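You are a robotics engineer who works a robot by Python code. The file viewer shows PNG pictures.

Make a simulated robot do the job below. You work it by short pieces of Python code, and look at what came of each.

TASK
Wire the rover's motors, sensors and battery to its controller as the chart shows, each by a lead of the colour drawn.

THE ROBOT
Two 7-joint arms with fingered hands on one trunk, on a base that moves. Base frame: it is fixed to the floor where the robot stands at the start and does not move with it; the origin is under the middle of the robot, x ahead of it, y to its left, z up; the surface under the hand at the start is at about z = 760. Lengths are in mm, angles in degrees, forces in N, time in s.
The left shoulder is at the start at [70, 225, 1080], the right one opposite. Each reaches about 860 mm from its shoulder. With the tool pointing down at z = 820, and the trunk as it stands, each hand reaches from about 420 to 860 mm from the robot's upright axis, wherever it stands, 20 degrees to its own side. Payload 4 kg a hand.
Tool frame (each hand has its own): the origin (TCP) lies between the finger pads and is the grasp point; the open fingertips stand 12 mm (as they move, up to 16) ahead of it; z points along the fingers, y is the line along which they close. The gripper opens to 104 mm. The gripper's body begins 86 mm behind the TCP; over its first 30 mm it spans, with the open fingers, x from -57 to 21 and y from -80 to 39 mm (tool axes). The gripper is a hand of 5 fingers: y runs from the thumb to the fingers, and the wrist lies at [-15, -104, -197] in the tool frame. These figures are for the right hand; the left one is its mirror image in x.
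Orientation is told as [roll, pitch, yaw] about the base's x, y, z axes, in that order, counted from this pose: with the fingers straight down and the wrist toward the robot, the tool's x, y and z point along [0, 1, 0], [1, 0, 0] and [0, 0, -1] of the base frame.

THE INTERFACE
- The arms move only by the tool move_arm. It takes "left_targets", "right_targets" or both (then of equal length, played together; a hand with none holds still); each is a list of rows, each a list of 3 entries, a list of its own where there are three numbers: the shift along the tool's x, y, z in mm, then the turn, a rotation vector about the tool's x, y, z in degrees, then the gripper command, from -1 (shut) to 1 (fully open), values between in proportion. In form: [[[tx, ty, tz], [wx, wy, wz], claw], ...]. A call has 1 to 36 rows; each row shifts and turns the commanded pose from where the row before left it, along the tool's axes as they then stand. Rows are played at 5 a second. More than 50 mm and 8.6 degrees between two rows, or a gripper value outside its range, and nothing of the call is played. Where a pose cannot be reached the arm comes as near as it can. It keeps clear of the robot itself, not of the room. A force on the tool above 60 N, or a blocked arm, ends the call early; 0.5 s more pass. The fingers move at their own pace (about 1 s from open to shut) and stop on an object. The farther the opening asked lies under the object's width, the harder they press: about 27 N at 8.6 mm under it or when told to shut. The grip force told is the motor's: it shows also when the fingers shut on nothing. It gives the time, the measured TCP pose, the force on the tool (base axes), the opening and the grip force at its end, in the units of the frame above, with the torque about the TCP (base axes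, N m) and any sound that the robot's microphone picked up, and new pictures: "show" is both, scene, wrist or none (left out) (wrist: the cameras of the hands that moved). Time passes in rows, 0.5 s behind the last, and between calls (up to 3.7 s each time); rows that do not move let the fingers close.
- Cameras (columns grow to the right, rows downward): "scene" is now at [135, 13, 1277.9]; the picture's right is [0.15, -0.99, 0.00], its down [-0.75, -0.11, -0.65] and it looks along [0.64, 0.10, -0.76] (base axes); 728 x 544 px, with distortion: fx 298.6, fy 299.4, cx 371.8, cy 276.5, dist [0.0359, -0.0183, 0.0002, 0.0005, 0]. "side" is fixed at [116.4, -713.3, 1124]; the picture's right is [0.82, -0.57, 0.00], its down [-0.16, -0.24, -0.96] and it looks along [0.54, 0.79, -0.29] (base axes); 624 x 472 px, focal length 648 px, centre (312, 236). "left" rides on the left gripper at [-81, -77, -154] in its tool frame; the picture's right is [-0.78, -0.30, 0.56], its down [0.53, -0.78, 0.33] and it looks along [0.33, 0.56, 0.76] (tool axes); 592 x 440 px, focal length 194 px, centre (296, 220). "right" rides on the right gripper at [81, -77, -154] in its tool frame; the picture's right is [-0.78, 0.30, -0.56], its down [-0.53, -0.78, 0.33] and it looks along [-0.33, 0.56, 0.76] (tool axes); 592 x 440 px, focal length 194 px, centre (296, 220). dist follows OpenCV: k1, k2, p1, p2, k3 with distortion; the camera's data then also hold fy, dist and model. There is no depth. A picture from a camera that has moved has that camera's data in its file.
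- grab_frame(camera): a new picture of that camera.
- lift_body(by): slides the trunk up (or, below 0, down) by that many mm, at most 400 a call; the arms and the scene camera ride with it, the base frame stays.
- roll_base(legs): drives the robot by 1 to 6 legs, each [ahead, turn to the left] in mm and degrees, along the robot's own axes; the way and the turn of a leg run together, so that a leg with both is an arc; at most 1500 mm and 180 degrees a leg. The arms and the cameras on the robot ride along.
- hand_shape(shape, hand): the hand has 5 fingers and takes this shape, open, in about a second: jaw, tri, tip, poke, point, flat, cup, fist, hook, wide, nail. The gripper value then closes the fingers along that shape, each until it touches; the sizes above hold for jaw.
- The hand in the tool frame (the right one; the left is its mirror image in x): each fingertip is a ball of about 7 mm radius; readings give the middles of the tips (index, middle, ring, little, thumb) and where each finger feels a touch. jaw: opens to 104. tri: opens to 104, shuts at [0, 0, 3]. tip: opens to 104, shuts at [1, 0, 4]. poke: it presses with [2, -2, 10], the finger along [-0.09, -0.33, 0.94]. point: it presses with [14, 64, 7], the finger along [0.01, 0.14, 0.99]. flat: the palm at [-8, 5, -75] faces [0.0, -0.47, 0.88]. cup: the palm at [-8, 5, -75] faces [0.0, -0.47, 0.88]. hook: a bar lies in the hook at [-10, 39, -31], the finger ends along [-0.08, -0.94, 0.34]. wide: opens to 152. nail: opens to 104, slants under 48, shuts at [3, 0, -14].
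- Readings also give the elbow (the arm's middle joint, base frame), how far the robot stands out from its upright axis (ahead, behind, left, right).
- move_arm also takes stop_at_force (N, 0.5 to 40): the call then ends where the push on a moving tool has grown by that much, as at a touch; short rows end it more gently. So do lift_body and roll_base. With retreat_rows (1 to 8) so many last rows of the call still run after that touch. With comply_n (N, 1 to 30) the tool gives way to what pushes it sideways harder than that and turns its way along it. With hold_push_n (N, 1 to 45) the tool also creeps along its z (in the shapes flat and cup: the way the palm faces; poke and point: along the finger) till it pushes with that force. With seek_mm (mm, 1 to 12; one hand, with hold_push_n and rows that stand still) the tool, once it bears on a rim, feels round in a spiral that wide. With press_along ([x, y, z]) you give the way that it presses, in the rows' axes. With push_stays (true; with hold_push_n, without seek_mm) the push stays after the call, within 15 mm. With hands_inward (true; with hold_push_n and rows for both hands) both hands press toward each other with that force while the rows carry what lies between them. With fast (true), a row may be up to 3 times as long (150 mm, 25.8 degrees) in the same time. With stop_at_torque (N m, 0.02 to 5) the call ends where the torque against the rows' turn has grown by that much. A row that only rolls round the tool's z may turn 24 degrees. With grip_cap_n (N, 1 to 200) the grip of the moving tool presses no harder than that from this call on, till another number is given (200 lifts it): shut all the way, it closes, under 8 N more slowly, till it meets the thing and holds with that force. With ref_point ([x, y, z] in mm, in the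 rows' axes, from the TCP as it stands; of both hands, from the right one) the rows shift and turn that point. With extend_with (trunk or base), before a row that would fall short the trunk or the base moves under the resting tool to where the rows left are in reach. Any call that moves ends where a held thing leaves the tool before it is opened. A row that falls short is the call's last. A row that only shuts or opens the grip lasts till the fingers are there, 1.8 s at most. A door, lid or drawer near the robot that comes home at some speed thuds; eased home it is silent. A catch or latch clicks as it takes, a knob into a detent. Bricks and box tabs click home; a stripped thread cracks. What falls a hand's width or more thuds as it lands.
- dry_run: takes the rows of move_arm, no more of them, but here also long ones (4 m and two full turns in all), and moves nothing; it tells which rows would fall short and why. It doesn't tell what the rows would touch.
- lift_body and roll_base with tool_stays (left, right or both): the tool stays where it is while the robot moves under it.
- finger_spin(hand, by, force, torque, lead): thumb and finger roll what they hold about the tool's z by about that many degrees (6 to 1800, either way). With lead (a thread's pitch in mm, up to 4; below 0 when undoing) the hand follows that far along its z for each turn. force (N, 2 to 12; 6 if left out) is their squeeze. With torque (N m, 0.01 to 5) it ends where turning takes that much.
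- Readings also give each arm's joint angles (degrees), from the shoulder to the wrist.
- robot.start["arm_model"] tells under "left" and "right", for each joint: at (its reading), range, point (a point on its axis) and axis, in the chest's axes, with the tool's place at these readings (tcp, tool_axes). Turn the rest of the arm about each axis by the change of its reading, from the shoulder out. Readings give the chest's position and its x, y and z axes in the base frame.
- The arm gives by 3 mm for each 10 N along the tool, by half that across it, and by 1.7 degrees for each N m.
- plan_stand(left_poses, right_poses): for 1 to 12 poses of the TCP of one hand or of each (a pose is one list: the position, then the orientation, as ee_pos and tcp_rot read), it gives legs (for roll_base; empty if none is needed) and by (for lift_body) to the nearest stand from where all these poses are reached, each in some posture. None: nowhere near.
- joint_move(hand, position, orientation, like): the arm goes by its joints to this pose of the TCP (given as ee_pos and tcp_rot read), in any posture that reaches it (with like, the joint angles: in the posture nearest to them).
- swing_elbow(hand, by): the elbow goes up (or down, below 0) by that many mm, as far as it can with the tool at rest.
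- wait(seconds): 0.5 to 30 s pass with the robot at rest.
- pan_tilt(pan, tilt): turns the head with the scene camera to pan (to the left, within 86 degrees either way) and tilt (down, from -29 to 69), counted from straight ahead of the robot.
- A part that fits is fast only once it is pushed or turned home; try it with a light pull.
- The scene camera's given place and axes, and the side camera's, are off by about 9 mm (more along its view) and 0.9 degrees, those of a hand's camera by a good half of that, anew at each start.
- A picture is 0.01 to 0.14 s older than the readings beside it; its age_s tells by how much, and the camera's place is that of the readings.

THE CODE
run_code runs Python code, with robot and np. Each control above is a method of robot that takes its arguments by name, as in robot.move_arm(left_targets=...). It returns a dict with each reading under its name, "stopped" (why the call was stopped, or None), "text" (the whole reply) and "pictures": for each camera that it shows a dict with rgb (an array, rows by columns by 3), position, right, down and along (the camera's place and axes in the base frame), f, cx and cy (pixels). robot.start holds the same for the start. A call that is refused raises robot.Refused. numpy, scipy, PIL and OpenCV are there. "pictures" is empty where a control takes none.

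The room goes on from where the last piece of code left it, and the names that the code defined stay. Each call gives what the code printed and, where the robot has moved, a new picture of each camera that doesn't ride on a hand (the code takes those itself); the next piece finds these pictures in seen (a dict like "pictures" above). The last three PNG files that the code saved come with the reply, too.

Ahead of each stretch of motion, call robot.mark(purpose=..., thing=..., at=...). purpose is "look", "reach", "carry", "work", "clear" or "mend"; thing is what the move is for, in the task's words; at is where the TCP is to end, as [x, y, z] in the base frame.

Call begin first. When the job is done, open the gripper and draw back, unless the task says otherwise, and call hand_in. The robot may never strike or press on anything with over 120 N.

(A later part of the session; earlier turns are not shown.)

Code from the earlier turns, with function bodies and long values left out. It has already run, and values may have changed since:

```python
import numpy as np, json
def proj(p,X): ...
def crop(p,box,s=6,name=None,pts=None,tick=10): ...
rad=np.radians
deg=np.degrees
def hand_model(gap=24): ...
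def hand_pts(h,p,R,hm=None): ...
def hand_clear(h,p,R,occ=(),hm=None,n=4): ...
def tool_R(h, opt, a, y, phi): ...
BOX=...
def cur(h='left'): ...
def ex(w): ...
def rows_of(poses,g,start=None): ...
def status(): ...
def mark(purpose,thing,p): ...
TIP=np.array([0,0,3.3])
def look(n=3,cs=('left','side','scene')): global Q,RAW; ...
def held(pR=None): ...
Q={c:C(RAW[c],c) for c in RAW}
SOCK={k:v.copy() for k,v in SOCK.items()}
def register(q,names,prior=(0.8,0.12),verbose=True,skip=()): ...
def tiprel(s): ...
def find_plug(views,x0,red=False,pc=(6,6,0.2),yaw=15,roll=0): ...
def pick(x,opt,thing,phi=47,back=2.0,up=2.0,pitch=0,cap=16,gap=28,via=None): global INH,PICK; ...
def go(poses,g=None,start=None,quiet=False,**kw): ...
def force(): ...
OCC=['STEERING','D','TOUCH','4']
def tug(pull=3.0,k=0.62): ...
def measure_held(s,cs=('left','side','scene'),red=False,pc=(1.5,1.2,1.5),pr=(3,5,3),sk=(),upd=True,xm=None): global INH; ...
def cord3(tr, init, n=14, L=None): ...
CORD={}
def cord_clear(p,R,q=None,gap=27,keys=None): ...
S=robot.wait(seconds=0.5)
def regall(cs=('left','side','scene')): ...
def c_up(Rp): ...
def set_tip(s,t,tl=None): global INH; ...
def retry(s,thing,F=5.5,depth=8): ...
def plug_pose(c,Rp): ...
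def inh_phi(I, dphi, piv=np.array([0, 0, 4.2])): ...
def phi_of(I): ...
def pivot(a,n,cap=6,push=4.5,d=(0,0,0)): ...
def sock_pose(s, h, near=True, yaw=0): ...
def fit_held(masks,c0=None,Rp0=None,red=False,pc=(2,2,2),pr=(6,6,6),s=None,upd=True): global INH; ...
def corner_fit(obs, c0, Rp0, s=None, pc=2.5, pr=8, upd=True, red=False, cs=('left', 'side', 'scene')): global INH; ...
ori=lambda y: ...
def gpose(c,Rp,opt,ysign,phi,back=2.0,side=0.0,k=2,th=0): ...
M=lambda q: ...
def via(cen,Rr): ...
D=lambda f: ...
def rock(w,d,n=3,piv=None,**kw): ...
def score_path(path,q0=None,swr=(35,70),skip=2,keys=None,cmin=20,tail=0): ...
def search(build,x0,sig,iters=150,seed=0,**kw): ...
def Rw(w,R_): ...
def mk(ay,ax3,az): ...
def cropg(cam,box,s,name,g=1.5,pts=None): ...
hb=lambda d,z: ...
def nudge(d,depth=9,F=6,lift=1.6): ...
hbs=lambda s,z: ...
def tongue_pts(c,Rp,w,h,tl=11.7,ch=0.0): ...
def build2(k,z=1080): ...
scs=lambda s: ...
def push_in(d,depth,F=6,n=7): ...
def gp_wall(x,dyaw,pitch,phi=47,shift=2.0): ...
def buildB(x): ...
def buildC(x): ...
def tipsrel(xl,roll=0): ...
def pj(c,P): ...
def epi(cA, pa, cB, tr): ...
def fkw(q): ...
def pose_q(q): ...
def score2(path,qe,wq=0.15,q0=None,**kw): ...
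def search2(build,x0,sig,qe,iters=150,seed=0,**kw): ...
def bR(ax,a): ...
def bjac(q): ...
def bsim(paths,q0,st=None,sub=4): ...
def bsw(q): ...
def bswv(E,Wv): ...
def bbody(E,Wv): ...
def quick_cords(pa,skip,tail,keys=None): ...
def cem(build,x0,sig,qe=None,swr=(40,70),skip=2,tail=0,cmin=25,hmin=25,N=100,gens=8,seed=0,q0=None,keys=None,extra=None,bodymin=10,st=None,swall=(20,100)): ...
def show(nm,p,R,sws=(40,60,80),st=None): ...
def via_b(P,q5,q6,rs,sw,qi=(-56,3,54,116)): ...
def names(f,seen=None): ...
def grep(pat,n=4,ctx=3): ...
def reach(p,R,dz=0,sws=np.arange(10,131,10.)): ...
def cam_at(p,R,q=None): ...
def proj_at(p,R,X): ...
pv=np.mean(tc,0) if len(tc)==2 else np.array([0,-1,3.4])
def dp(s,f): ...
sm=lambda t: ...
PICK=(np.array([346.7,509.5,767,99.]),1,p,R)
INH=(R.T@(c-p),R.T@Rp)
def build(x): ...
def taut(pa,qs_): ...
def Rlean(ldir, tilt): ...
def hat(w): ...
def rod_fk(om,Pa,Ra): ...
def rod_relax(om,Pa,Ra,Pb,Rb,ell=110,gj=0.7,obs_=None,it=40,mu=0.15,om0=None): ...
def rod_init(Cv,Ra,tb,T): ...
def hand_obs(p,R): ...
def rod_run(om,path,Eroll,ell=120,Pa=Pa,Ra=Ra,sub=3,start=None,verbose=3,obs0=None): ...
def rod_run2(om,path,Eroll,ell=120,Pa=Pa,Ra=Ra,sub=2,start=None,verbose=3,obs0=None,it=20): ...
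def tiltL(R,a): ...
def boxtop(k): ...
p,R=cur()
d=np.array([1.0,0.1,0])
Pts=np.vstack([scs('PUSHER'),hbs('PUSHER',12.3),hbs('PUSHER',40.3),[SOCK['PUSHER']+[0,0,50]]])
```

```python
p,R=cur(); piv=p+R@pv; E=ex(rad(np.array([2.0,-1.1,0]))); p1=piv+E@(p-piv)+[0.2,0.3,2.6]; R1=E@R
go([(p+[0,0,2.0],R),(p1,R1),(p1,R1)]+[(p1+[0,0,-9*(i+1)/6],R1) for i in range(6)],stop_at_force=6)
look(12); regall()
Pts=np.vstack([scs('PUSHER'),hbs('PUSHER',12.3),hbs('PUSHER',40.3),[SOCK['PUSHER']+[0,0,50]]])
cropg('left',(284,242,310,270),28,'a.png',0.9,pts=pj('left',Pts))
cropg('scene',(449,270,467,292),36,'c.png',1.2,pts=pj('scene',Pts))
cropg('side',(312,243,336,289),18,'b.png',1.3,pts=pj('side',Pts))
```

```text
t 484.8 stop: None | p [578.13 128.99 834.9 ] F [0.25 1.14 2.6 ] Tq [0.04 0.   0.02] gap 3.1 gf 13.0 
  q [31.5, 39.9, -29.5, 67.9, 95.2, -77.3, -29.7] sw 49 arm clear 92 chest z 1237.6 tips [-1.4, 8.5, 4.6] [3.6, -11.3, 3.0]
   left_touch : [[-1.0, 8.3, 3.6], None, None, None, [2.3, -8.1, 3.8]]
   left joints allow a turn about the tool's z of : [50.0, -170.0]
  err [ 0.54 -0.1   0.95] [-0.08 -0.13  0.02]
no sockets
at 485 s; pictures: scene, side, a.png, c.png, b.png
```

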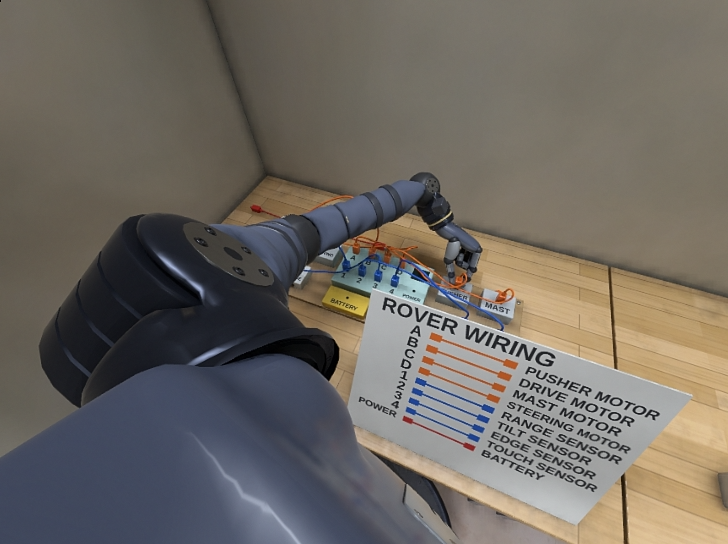

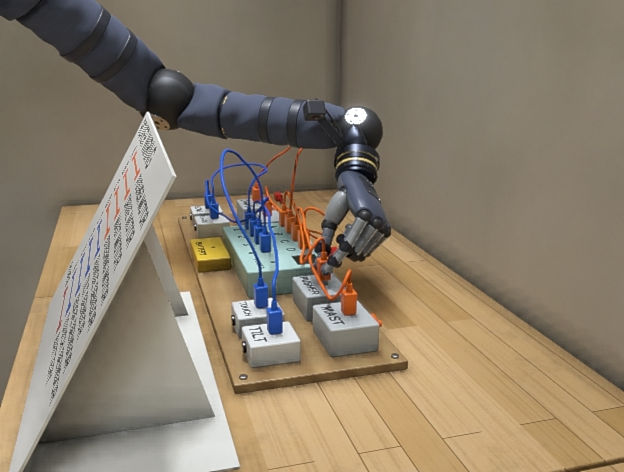

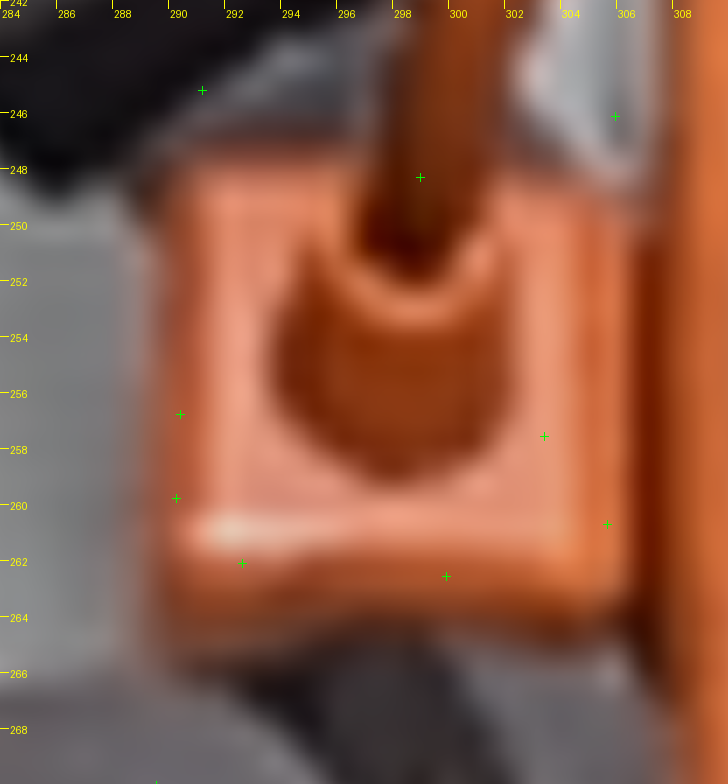

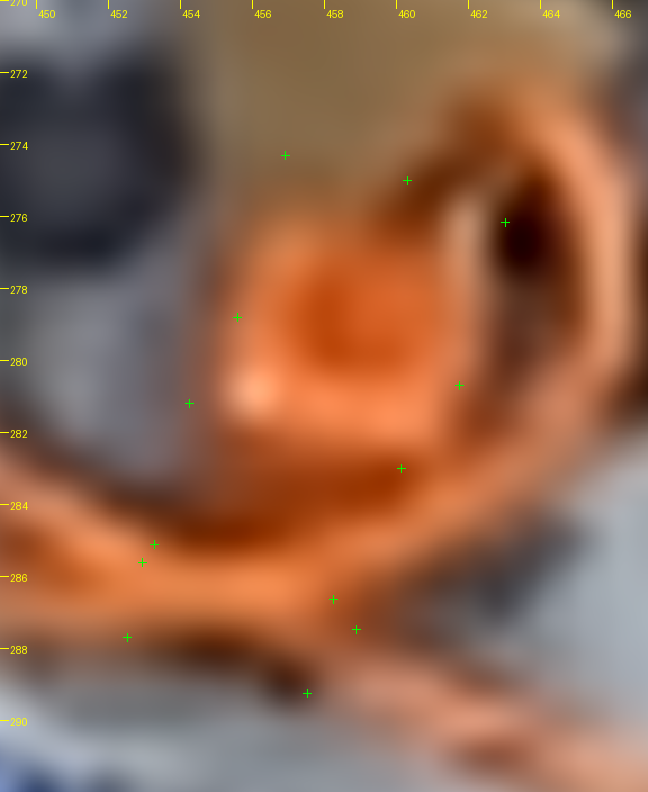

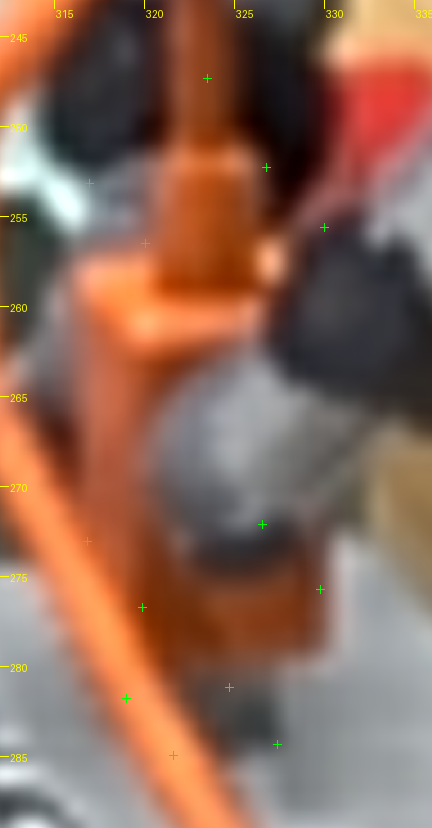

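```python
import inspect
status()
print(force())
```

```text
t 484.8 stop: None | p [578.13 128.99 834.9 ] F [0.25 1.14 2.6 ] Tq [0.04 0.   0.02] gap 3.1 gf 13.0 
  q [31.5, 39.9, -29.5, 67.9, 95.2, -77.3, -29.7] sw 49 arm clear 92 chest z 1237.6 tips [-1.4, 8.5, 4.6] [3.6, -11.3, 3.0]
   left_touch : [[-1.0, 8.3, 3.6], None, None, None, [2.3, -8.1, 3.8]]
   left joints allow a turn about the tool's z of : [50.0, -170.0]
[0.25 1.14 2.6 ]
at 485 s; pictures: none, as the robot has not moved
```

```python
set_tip('PUSHER',(0,0,-5))
print(tiprel('PUSHER'), held())
p,R=cur()
mark('work','orange lead plug into PUSHER',p+[0,0,-9])
piv=SOCK['PUSHER'].copy()
rock((0,0,0),(0,0,-8),4,piv,stop_at_force=14,grip_cap_n=16)
status(); print(tiprel('PUSHER'), S.get('heard'))
```

```text
[ 0.  0. -5.] (array([577.07, 128.08, 828.38]), array([[-0.01,  1.  , -0.  ],
       [ 0.03, -0.  , -1.  ],
       [-1.  , -0.01, -0.03]]))
t 485.9 stop: None | p [578.26 127.98 831.6 ] F [-0.44  0.38  9.9 ] Tq [ 0.    0.   -0.04] gap 3.1 gf 16.2 
  q [31.6, 39.5, -29.7, 67.0, 95.1, -77.3, -30.2] sw 49 arm clear 91 chest z 1237.5 tips [-1.4, 8.5, 4.6] [2.2, -11.4, 3.2]
   left_touch : [[-1.5, 6.6, 4.6], None, None, None, [1.8, -9.0, 4.5]]
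   left joints allow a turn about the tool's z of : [40.0, -170.0]
  err [ 0.13 -1.01  4.7 ] [0.16 0.16 0.01]
t 485.9 stop: None | p [578.26 127.98 831.6 ] F [-0.44  0.38  9.9 ] Tq [ 0.    0.   -0.04] gap 3.1 gf 16.2 
  q [31.6, 39.5, -29.7, 67.0, 95.1, -77.3, -30.2] sw 49 arm clear 91 chest z 1237.5 tips [-1.4, 8.5, 4.6] [2.2, -11.4, 3.2]
   left_touch : [[-1.5, 6.6, 4.6], None, None, None, [1.8, -9.0, 4.5]]
   left joints allow a turn about the tool's z of : [40.0, -170.0]
[ 0.04 -0.93 -8.3 ] None
at 486 s; pictures: scene, side
```

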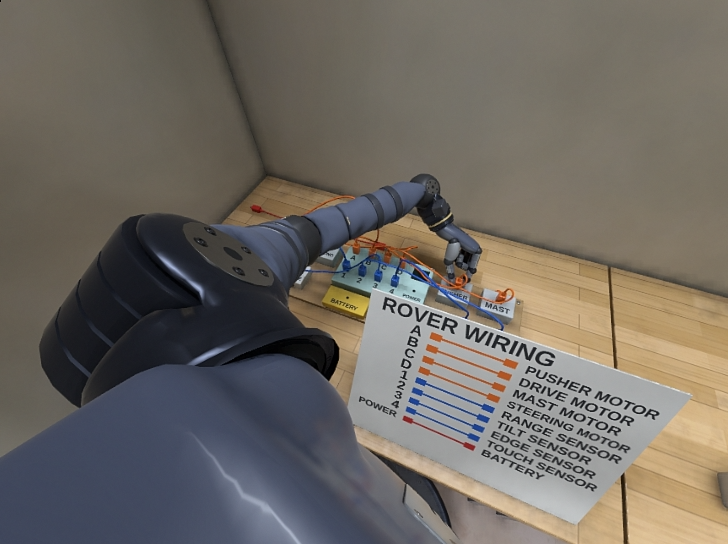

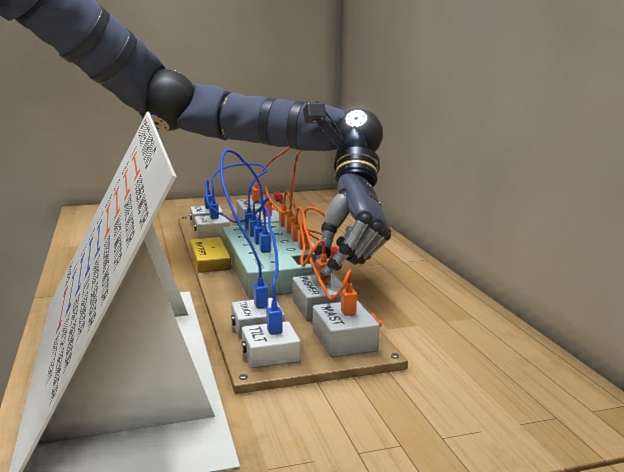

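```python
rock((0,0,0),(0,0.5,-5.5),3,piv,stop_at_force=9,grip_cap_n=17)
status(); print(tiprel('PUSHER'), S.get('heard'))
```

```text
t 486.9 stop: None | p [578.86 128.39 826.8 ] F [ 0.6   1.99 13.8 ] Tq [ 0.03  0.02 -0.01] gap 3.0 gf 17.1 
  q [31.7, 39.0, -29.7, 65.8, 95.0, -77.2, -31.2] sw 49 arm clear 89 chest z 1237.5 tips [-1.8, 8.3, 4.0] [2.2, -11.4, 3.2]
   left_touch : [[-0.8, 6.7, 4.3], None, None, None, [1.8, -8.6, 3.6]]
   left joints allow a turn about the tool's z of : [40.0, -170.0]
   heard : snap
  err [ 0.6  -0.09  0.7 ] [-0.09 -0.03  0.1 ]
t 486.9 stop: None | p [578.86 128.39 826.8 ] F [ 0.6   1.99 13.8 ] Tq [ 0.03  0.02 -0.01] gap 3.0 gf 17.1 
  q [31.7, 39.0, -29.7, 65.8, 95.0, -77.2, -31.2] sw 49 arm clear 89 chest z 1237.5 tips [-1.8, 8.3, 4.0] [2.2, -11.4, 3.2]
   left_touch : [[-0.8, 6.7, 4.3], None, None, None, [1.8, -8.6, 3.6]]
   left joints allow a turn about the tool's z of : [40.0, -170.0]
   heard : snap
[  0.66  -0.57 -13.1 ] snap
at 487 s; pictures: scene, side
```

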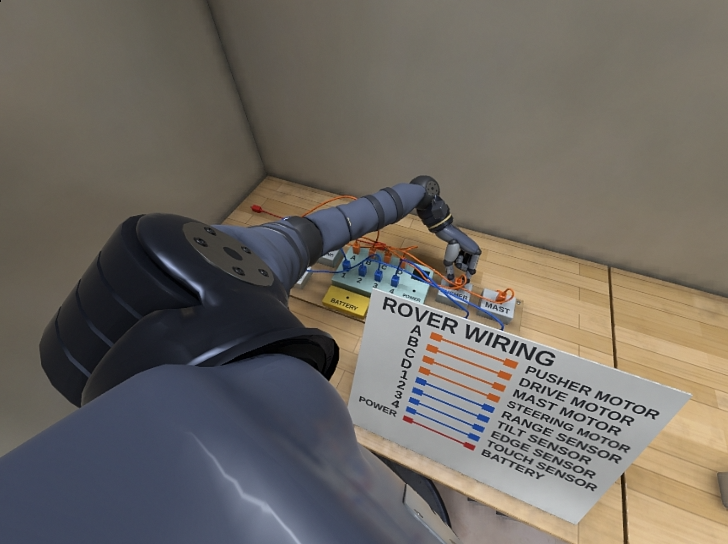

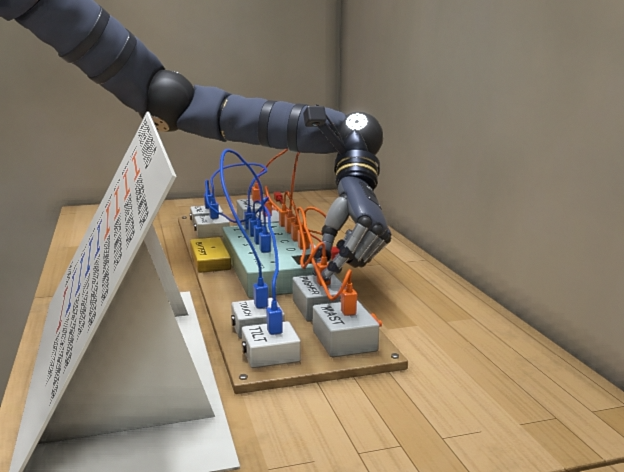

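```python
ok=tug(); status(); print(ok, tiprel('PUSHER'))
look(3,('scene','side','left'))
from PIL import Image
Image.fromarray(Q['left']['rgb'].astype('uint8')).resize((1184,880),Image.LANCZOS).save('/tmp/l.png')
```

```text
tug: rose 4.0 F [-0.19 -0.51 -4.74]
t 488.3 stop: None | p [578.77 128.68 830.8 ] F [ 0.19 -0.25 -5.8 ] Tq [ 0.01 -0.01  0.03] gap 2.7 gf 16.8 
  q [31.4, 39.6, -29.6, 67.2, 94.8, -77.3, -29.9] sw 49 arm clear 91 chest z 1237.4 tips [-0.7, 9.5, 3.9] [3.8, -10.9, 3.3]
   left_mean force : [-0.34, -0.42, -4.74]
   left_touch : [[-0.3, 6.6, 4.6], None, None, None, [2.0, -8.2, 4.6]]
   right_mean force : [0.0, -0.05, -0.07]
   left joints allow a turn about the tool's z of : [50.0, -170.0]
True [ 0.56 -0.11 -9.1 ]
at 488 s; pictures: scene, side, l.png
```

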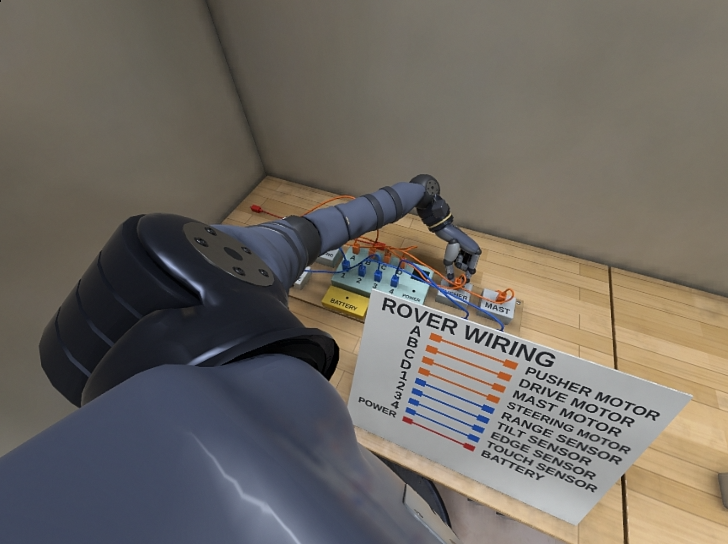

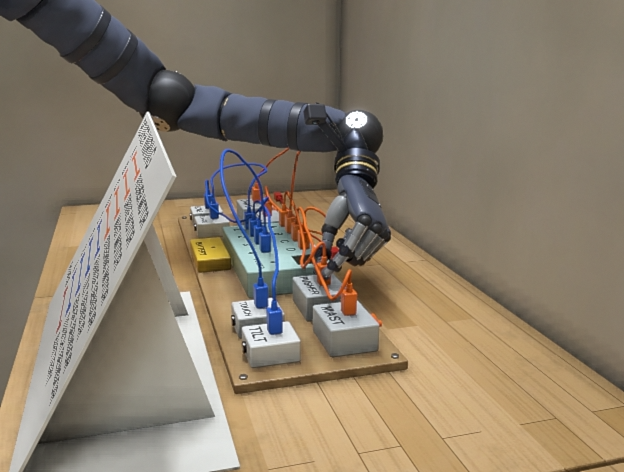

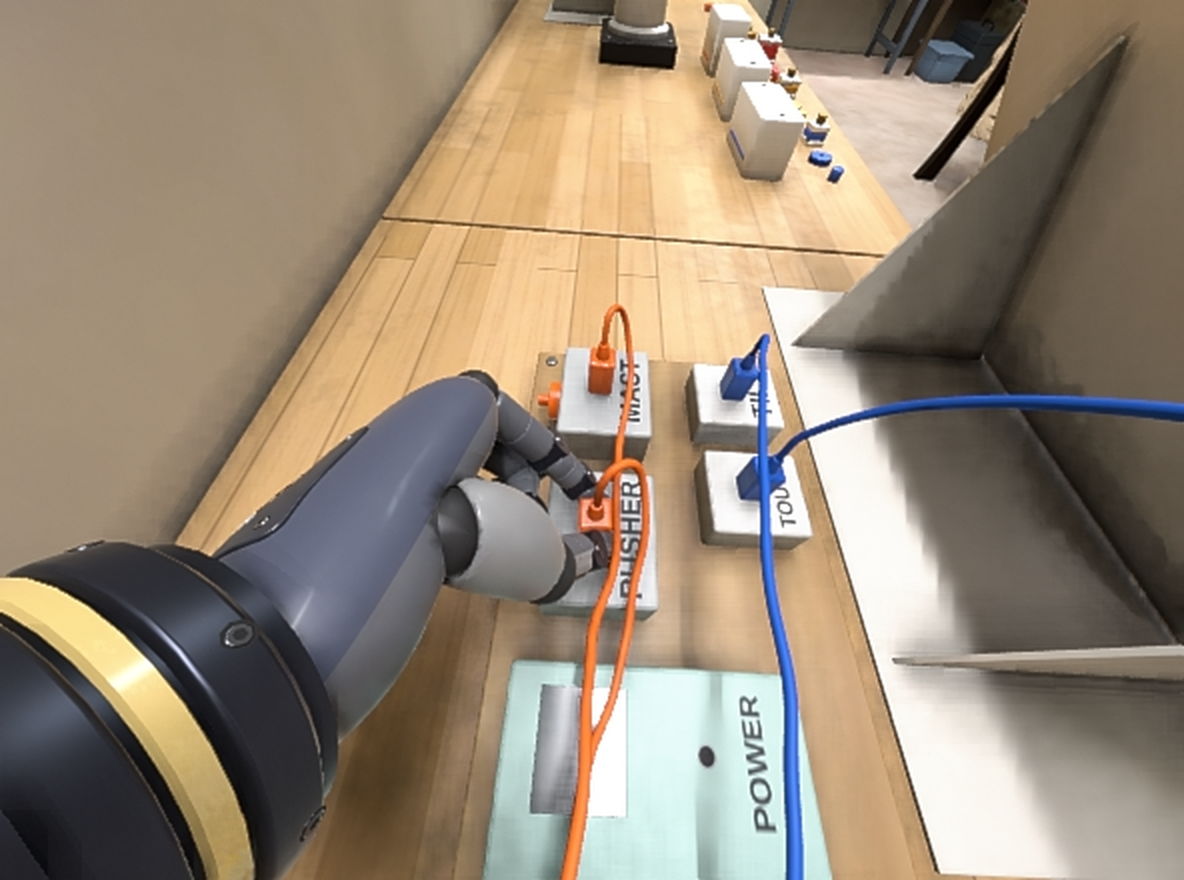

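```python
for k,Cv in CORD.items(): print(k, Cv[np.linspace(0,len(Cv)-1,9).astype(int)].round().astype(int).tolist())
for k,b in BOX.items(): print(k,b)
print(TIP, INH, PICK[:2])
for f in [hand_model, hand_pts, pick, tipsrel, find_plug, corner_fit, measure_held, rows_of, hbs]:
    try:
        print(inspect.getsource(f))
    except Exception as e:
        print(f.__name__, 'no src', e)
```

```text
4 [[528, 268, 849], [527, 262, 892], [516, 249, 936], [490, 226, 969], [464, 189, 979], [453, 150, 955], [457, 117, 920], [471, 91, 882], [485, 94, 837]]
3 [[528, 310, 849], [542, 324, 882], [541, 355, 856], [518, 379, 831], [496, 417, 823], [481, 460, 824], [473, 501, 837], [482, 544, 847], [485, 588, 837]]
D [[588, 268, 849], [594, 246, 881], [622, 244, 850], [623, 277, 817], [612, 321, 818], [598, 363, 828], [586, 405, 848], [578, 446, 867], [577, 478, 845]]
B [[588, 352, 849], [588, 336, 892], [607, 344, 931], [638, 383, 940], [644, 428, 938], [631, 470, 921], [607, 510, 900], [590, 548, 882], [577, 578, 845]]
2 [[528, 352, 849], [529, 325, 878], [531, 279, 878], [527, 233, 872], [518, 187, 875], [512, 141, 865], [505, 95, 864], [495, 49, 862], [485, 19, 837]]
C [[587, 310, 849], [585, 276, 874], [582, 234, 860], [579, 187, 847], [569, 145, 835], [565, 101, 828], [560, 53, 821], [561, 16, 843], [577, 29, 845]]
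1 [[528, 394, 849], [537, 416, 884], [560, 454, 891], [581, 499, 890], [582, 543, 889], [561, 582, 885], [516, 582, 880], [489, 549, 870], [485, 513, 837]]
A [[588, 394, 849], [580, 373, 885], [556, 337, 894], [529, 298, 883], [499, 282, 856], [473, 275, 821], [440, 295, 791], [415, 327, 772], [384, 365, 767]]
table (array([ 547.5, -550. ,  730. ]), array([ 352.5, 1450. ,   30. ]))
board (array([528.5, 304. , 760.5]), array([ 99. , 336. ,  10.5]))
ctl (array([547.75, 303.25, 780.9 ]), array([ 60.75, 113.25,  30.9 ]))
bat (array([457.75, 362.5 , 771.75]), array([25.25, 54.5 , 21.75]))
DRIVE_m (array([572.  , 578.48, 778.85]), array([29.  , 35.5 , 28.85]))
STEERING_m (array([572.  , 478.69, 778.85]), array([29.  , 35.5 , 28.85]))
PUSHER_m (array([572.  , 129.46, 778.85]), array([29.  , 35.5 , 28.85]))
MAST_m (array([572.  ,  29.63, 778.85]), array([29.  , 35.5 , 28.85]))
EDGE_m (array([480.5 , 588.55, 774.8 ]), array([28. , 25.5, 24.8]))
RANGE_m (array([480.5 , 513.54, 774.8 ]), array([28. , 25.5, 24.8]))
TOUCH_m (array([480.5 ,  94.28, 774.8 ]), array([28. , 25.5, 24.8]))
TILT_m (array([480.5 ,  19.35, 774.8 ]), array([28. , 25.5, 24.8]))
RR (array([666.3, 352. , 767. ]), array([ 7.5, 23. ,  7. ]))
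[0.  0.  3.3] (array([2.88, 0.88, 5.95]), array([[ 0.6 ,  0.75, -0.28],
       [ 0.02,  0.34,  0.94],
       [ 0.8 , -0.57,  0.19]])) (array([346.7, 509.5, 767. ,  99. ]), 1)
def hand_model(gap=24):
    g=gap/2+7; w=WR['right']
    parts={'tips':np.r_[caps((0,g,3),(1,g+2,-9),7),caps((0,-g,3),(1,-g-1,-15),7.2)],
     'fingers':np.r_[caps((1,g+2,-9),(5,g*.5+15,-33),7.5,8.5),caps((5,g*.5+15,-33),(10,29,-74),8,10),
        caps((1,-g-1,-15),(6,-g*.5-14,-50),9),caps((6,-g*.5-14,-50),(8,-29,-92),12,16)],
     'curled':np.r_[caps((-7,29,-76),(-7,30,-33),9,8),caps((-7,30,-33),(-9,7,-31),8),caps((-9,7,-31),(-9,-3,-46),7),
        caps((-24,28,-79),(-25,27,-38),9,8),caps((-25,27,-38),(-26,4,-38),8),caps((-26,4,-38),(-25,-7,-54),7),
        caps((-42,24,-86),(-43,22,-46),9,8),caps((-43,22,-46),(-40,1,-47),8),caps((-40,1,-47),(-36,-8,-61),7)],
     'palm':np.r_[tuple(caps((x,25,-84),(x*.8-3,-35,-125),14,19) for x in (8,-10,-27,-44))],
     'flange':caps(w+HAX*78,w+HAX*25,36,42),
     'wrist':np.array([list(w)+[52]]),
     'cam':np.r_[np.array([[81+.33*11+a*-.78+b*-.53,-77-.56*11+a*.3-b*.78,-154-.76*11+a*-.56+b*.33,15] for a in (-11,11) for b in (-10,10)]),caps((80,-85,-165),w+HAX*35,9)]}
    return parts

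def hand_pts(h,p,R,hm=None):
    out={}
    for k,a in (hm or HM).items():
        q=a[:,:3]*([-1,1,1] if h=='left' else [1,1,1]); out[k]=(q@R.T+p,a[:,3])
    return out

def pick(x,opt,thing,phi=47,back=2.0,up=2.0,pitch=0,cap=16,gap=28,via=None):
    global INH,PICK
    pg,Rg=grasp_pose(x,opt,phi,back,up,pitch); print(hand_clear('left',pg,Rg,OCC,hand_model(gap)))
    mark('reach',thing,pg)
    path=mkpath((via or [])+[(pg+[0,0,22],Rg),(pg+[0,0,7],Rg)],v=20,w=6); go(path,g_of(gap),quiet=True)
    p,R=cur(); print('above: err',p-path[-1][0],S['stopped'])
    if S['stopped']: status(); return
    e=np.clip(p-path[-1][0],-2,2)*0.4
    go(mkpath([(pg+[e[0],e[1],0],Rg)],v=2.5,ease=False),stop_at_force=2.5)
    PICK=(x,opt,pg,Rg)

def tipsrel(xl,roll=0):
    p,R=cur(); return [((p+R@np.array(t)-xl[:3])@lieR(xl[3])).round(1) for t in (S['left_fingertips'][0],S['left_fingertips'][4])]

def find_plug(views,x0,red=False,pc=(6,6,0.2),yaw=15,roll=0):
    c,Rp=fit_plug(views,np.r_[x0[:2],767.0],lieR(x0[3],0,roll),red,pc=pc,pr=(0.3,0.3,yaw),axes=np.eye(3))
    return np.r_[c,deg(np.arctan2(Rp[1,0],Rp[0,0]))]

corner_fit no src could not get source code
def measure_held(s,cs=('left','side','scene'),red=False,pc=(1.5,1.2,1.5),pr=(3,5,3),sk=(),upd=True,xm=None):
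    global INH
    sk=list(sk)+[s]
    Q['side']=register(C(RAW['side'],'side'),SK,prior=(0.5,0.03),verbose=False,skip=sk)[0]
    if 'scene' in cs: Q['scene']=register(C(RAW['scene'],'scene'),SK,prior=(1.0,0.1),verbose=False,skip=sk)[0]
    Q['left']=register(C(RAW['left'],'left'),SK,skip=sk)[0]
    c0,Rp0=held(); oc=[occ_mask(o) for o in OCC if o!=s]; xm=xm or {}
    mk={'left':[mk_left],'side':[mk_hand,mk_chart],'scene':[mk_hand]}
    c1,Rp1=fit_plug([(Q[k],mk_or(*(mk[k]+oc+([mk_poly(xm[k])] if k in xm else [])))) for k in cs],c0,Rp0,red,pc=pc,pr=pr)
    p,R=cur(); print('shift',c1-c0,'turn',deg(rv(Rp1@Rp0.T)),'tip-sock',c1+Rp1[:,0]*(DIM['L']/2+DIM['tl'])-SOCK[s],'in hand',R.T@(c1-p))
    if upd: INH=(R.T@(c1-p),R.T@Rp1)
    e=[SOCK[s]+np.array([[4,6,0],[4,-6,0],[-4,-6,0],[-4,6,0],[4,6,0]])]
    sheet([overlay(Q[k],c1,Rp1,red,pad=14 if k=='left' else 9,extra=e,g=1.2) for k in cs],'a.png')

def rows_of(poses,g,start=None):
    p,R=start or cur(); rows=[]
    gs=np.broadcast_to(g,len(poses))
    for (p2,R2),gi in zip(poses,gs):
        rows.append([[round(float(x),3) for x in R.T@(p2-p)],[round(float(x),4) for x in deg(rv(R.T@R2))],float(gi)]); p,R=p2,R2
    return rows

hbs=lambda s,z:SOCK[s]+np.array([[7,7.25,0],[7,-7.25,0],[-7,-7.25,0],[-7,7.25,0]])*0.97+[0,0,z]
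at 488 s; pictures: none, as the robot has not moved
```

```python
regall(('side','scene','left'))
cropg('side',(190,130,400,330),5,'/tmp/a.png',1.2)
cropg('scene',(280,180,530,330),5,'/tmp/b.png',1.2)
```

```text
no sockets
at 488 s; pictures: a.png, b.png
```

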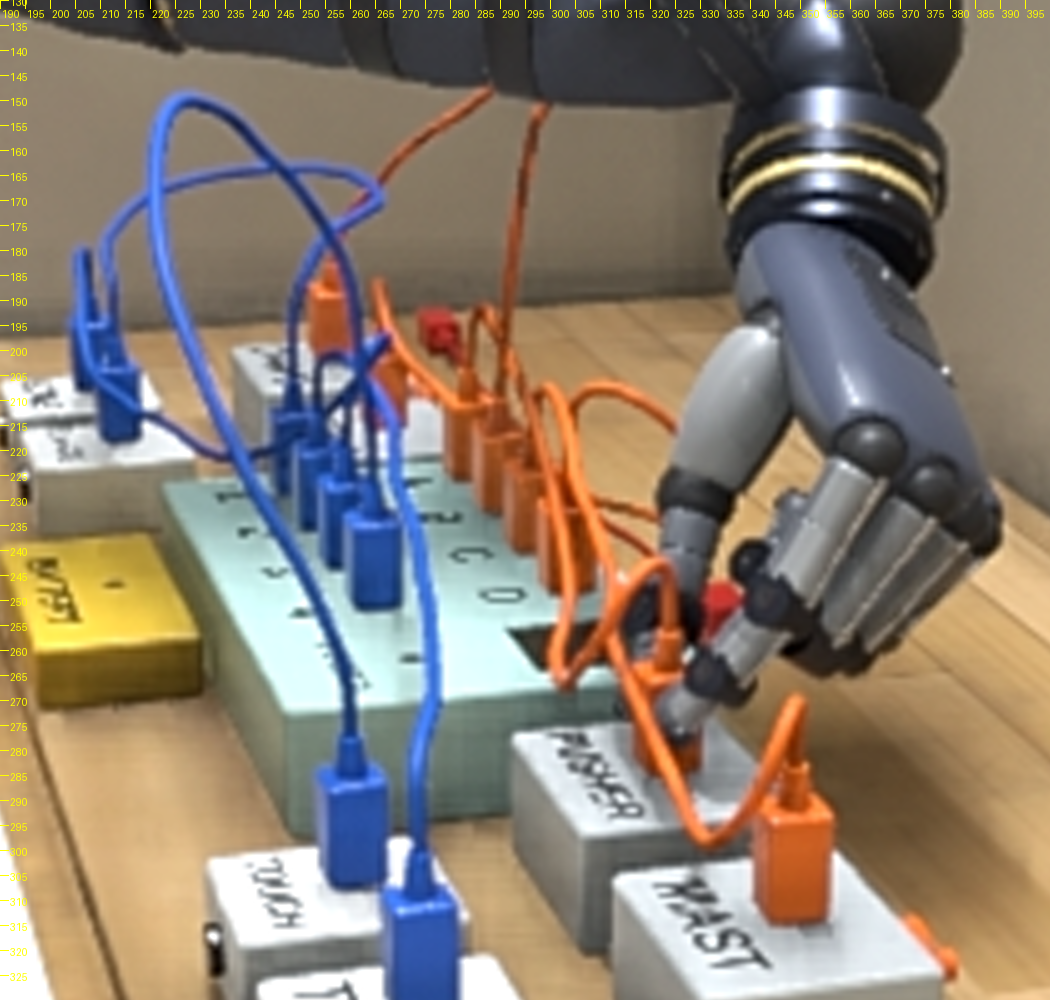

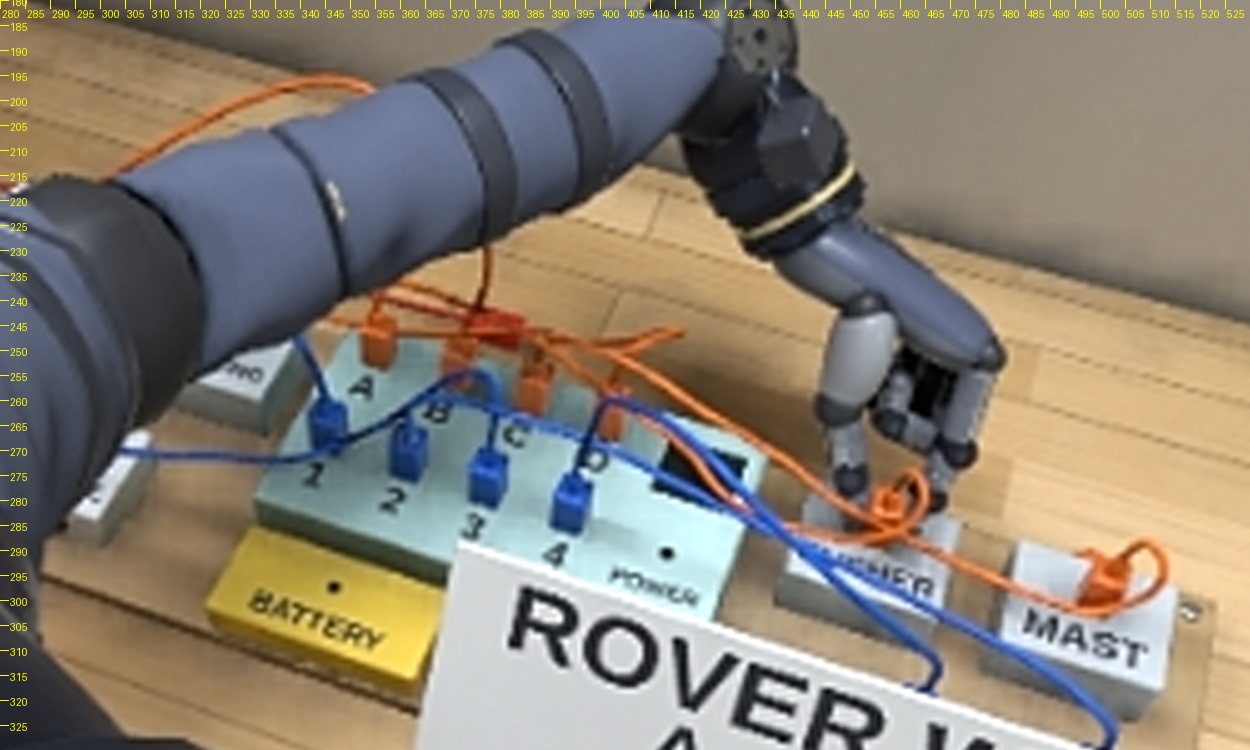

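```python
OCC.append('PUSHER') if 'PUSHER' not in OCC else None
sideA=[(283,204),(285,194),(288,192),(292,202),(296,213),(299,225),(302,236),(303,248),(301,260),(303,267),(308,262),(313,252),(317,244),(321,242),(324,250)]
sceneA=[(354,240),(358,237),(368,239),(380,244),(392,251),(403,258),(412,265),(420,274),(428,282),(440,286),(452,287),(460,284),(463,278),(461,274),(457,277)]
CORD['A']=cord3([(Q['side'],sideA),(Q['scene'],sceneA)],[[588,394,849],[590,385,868],[588,340,866],[578,280,862],[568,230,845],[564,190,820],[562,140,835],[568,112,862],[577,129,845]],16)
print(CORD['A'][np.linspace(0,len(CORD['A'])-1,14).astype(int)].round().astype(int).tolist())
def upose(s,yaw,phi,pitch=0,h=17):
    # pinch a standing plug: tool y at yaw, hand leaning by phi about y (+: little-finger side down = opt1), pitch about the lean axis
    y=np.array([np.cos(rad(yaw)),np.sin(rad(yaw)),0]); a=np.array([0,0,-1.])
    R=tool_R('left',1 if phi>=0 else 2,a,y,abs(phi))
    if pitch: R=ex(np.cross(y,[0,0,1.])*rad(pitch))@R
    return SOCK[s]+[0,0,h]-R@TIP,R
for s in ('B','DRIVE'):
    print(s)
    for yaw in (0,90,180,270):
        for phi in (-50,-35,-20,20,35,50):
            p_,R_=upose(s,yaw,phi); r_=reach(p_,R_)
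            if r_ in('-','out'): continue
            hc=hand_clear('left',p_,R_,[o for o in OCC if o!=s],hand_model(22),1)[0]; cc=cord_clear(p_,R_,None,22)[:3]
            print(' ',yaw,phi,'lean',round(deg(np.arctan2(-R_[1,2],-R_[0,2]))),r_,hc,cc)
```

```text
cord length 375 cost 11.0
[[588, 394, 849], [588, 382, 872], [586, 355, 878], [583, 328, 875], [582, 298, 866], [579, 272, 857], [579, 248, 844], [577, 226, 822], [576, 203, 809], [559, 182, 813], [552, 157, 831], [552, 131, 843], [565, 123, 863], [577, 129, 845]]
B
  0 -50 lean -90 30-120 [4, -108, 59] (7.6, 'fingers', 'plugC') [(-43, '4', 'wrist'), (-9, '2', 'cam'), (-7, 'B', 'curled')]
  0 -35 lean -90 20-120 [4, -97, 57] (10.2, 'tips', 'ctl') [(-14, '4', 'wrist'), (-9, 'B', 'palm'), (-7, 'A', 'curled')]
  0 -20 lean -90 10-110 [8, -84, 53] (10.3, 'tips', 'ctl') [(-11, 'B', 'palm'), (-10, '4', 'cam'), (-8, 'A', 'curled')]
  0 20 lean 90 10-100 [44, -43, 45] (3.0, 'curled', 'plugA') [(-7, 'A', 'curled'), (-3, 'D', 'tips'), (9, 'B', 'fingers')]
  0 35 lean 90 10-100 [71, -32, 25] (-6.9, 'curled', 'plugA') [(-7, 'D', 'curled'), (-5, '1', 'palm'), (-5, 'A', 'curled')]
  0 50 lean 90 10-120 [108, -30, -4] (-10.1, 'curled', 'plugA') [(-17, 'D', 'palm'), (-16, '1', 'palm'), (-6, 'A', 'curled')]
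  90 -50 lean 0 130-130 [109, -108, 101] (6.1, 'fingers', 'plugA') [(-6, 'D', 'tips'), (0, 'B', 'palm'), (5, 'A', 'curled')]
  90 -35 lean 0 100-130 [99, -99, 122] (5.7, 'fingers', 'plugA') [(-14, 'B', 'palm'), (-6, 'A', 'curled'), (-4, 'D', 'tips')]
  90 -20 lean 0 90-120 [84, -96, 141] (6.0, 'fingers', 'plugA') [(-15, 'B', 'palm'), (-3, 'A', 'curled'), (-3, 'D', 'tips')]
  90 20 lean 180 20-120 [30, -107, 168] (6.1, 'fingers', 'plugA') [(-4, '2', 'curled'), (-4, '4', 'wrist'), (-4, 'A', 'fingers')]
  90 35 lean 180 30-120 [-2, -108, 161] (-8.7, 'curled', 'plug2') [(-16, '4', 'wrist'), (-8, '3', 'curled'), (-7, '2', 'curled')]
  90 50 lean 180 40-120 [12, -106, -153] (-11.8, 'curled', 'plug2') [(-14, '3', 'fingers'), (-8, '2', 'fingers'), (-1, 'D', 'tips')]
  180 -50 lean 90 70-110 [134, -102, 162] (7.8, 'fingers', 'plugA') [(-32, 'B', 'flange'), (-6, 'A', 'curled'), (-3, 'D', 'tips')]
  180 -35 lean 90 120-120 [152, -86, 167] (10.2, 'tips', 'ctl') [(-27, 'B', 'flange'), (-7, 'A', 'curled'), (-3, 'D', 'tips')]
  180 -20 lean 90 60-90 [108, -99, -164] (10.3, 'tips', 'ctl') [(-13, 'B', 'flange'), (-8, 'A', 'curled'), (-3, 'D', 'tips')]
  180 20 lean -90 90-130 [110, -96, -134] (2.9, 'curled', 'plugC') [(-7, 'A', 'curled'), (-6, 'C', 'curled'), (-3, 'D', 'tips')]
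  180 35 lean -90 100-130 [111, -99, -127] (-7.3, 'curled', 'plugC') [(-6, 'D', 'palm'), (-5, 'C', 'curled'), (2, 'A', 'curled')]
  180 50 lean -90 120-130 [113, -105, -122] (-10.1, 'curled', 'plugC') [(-16, 'C', 'palm'), (-16, 'D', 'palm'), (-6, 'A', 'palm')]
  270 -50 lean 180 10-110 [83, -24, -105] (6.1, 'fingers', 'plugC') [(-7, '3', 'curled'), (-4, '2', 'curled'), (-2, 'D', 'tips')]
  270 -35 lean 180 10-100 [81, -39, -88] (5.7, 'fingers', 'plugC') [(-9, '3', 'fingers'), (-9, 'A', 'curled'), (-9, 'B', 'curled')]
  270 -20 lean 180 10-100 [87, -53, -80] (6.0, 'fingers', 'plugC') [(-8, 'B', 'curled'), (-6, 'A', 'curled'), (-2, 'D', 'tips')]
  270 20 lean 0 20-120 [111, -82, -73] (6.1, 'fingers', 'plugC') [(-24, 'B', 'flange'), (-3, 'D', 'tips'), (0, 'A', 'fingers')]
  270 35 lean 0 40-110 [124, -93, -76] (6.0, 'fingers', 'plugC') [(-4, 'D', 'tips'), (-3, 'B', 'flange'), (11, 'A', 'fingers')]
DRIVE
  0 -50 lean -90 10-110 [-13, -73, 31] (10.3, 'tips', 'DRIVE_m') [(-14, '1', 'palm'), (-9, 'B', 'palm'), (13, 'D', 'palm')]
  0 -35 lean -90 10-90 [2, -64, 20] (10.3, 'tips', 'DRIVE_m') [(-12, 'B', 'palm'), (-6, '1', 'palm'), (40, 'D', 'palm')]
  0 -20 lean -90 10-80 [23, -57, 15] (10.4, 'tips', 'DRIVE_m') [(-3, '1', 'curled'), (0, 'B', 'curled'), (62, '3', 'fingers')]
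  0 20 lean 90 10-80 [85, -52, -15] (10.4, 'tips', 'DRIVE_m') [(-9, '1', 'fingers'), (9, 'B', 'fingers'), (62, '3', 'fingers')]
  0 35 lean 90 10-90 [105, -58, -26] (10.3, 'tips', 'DRIVE_m') [(6, '1', 'fingers'), (11, 'B', 'fingers'), (62, '3', 'fingers')]
  0 50 lean 90 10-130 [121, -69, -35] (10.3, 'tips', 'DRIVE_m') [(13, 'B', 'fingers'), (19, '1', 'fingers'), (62, '3', 'fingers')]
  90 -50 lean 0 90-130 [76, -103, 81] (10.3, 'tips', 'DRIVE_m') [(10, '1', 'curled'), (12, 'B', 'fingers'), (72, 'D', 'fingers')]
  90 -35 lean 0 80-120 [69, -100, 100] (10.3, 'tips', 'DRIVE_m') [(-3, '1', 'curled'), (8, 'B', 'fingers'), (71, 'D', 'fingers')]
  90 -20 lean 0 60-110 [57, -97, 113] (10.4, 'tips', 'DRIVE_m') [(-7, '1', 'curled'), (0, 'B', 'fingers'), (69, 'D', 'fingers')]
  90 20 lean 180 10-90 [8, -87, 119] (10.4, 'tips', 'DRIVE_m') [(2, '1', 'fingers'), (3, 'B', 'fingers'), (31, '3', 'curled')]
  90 35 lean 180 10-90 [-4, -74, 132] (10.3, 'tips', 'DRIVE_m') [(1, '1', 'palm'), (8, 'B', 'fingers'), (18, '3', 'curled')]
  90 50 lean 180 10-120 [-18, -64, 158] (1.7, 'palm', 'plugEDGE') [(-2, '1', 'palm'), (1, '3', 'palm'), (12, 'B', 'fingers')]
  180 -20 lean 90 80-130 [123, -104, 153] (10.4, 'tips', 'DRIVE_m') [(-7, '1', 'curled'), (4, 'B', 'curled'), (56, '3', 'curled')]
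  180 20 lean -90 80-120 [90, -100, -159] (10.4, 'tips', 'DRIVE_m') [(-2, 'B', 'curled'), (1, '1', 'palm'), (32, 'D', 'palm')]
  180 35 lean -90 90-130 [89, -99, -146] (10.3, 'tips', 'DRIVE_m') [(-22, 'B', 'flange'), (-13, '1', 'palm'), (5, 'D', 'palm')]
  180 50 lean -90 100-130 [89, -100, -136] (-2.1, 'palm', 'plugSTEERING') [(-23, 'B', 'flange'), (-14, '1', 'palm'), (-14, 'D', 'palm')]
  270 -50 lean 180 10-80 [115, -60, -149] (10.3, 'tips', 'DRIVE_m') [(-11, '1', 'palm'), (12, 'B', 'curled'), (20, '3', 'palm')]
  270 -35 lean 180 10-80 [105, -68, -130] (10.3, 'tips', 'DRIVE_m') [(-5, '1', 'curled'), (1, 'B', 'curled'), (43, '3', 'fingers')]
  270 -20 lean 180 10-90 [100, -78, -117] (10.4, 'tips', 'DRIVE_m') [(-9, 'B', 'curled'), (-8, '1', 'curled'), (61, 'D', 'curled')]
at 488 s; pictures: none, as the robot has not moved
```

```python
look(8,('side','scene')); 
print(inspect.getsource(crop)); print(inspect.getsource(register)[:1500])
regall(('side','scene'))
pts=np.vstack([proj(Q['side'],hbs(s,z)) for s in ('A','B','C','D') for z in (0,28)])
cropg('side',(272,195,312,255),18,'/tmp/a.png',1.2,pts=pts)
pts=np.vstack([proj(Q['side'],hbs(s,z)) for s in ('DRIVE','STEERING') for z in (0,28)])
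cropg('side',(240,172,280,222),18,'/tmp/b.png',1.2,pts=pts)
```

```text
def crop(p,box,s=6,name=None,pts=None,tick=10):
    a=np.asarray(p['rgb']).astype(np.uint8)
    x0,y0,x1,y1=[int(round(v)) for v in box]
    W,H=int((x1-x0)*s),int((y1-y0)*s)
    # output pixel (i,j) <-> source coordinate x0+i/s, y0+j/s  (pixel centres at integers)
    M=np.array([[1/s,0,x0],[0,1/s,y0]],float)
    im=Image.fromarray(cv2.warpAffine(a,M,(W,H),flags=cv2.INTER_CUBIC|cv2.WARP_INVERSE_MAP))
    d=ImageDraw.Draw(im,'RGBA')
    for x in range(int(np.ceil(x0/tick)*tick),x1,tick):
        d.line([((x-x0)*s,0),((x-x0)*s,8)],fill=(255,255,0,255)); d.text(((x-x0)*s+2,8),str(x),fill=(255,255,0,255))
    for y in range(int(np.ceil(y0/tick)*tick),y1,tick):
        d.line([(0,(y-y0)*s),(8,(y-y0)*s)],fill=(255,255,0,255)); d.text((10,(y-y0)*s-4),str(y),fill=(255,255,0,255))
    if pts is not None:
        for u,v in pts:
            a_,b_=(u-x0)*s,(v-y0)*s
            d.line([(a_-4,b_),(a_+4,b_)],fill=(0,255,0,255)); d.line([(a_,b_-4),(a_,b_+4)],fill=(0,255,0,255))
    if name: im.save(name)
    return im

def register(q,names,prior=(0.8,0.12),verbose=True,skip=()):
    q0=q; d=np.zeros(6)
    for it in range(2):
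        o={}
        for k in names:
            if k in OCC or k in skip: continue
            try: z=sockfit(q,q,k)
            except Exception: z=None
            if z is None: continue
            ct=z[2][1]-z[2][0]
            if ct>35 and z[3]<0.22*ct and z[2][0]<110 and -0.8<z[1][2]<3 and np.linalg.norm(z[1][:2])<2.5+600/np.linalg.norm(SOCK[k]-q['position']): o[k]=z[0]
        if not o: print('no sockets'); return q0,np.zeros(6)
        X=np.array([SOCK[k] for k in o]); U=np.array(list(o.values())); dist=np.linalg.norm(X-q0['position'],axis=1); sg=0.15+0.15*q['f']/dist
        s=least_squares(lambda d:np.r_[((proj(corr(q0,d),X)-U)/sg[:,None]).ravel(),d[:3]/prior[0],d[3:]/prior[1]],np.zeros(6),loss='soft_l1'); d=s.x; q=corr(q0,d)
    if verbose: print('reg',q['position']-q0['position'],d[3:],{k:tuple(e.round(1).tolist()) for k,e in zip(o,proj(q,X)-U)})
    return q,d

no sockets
at 488 s; pictures: a.png, b.png
```

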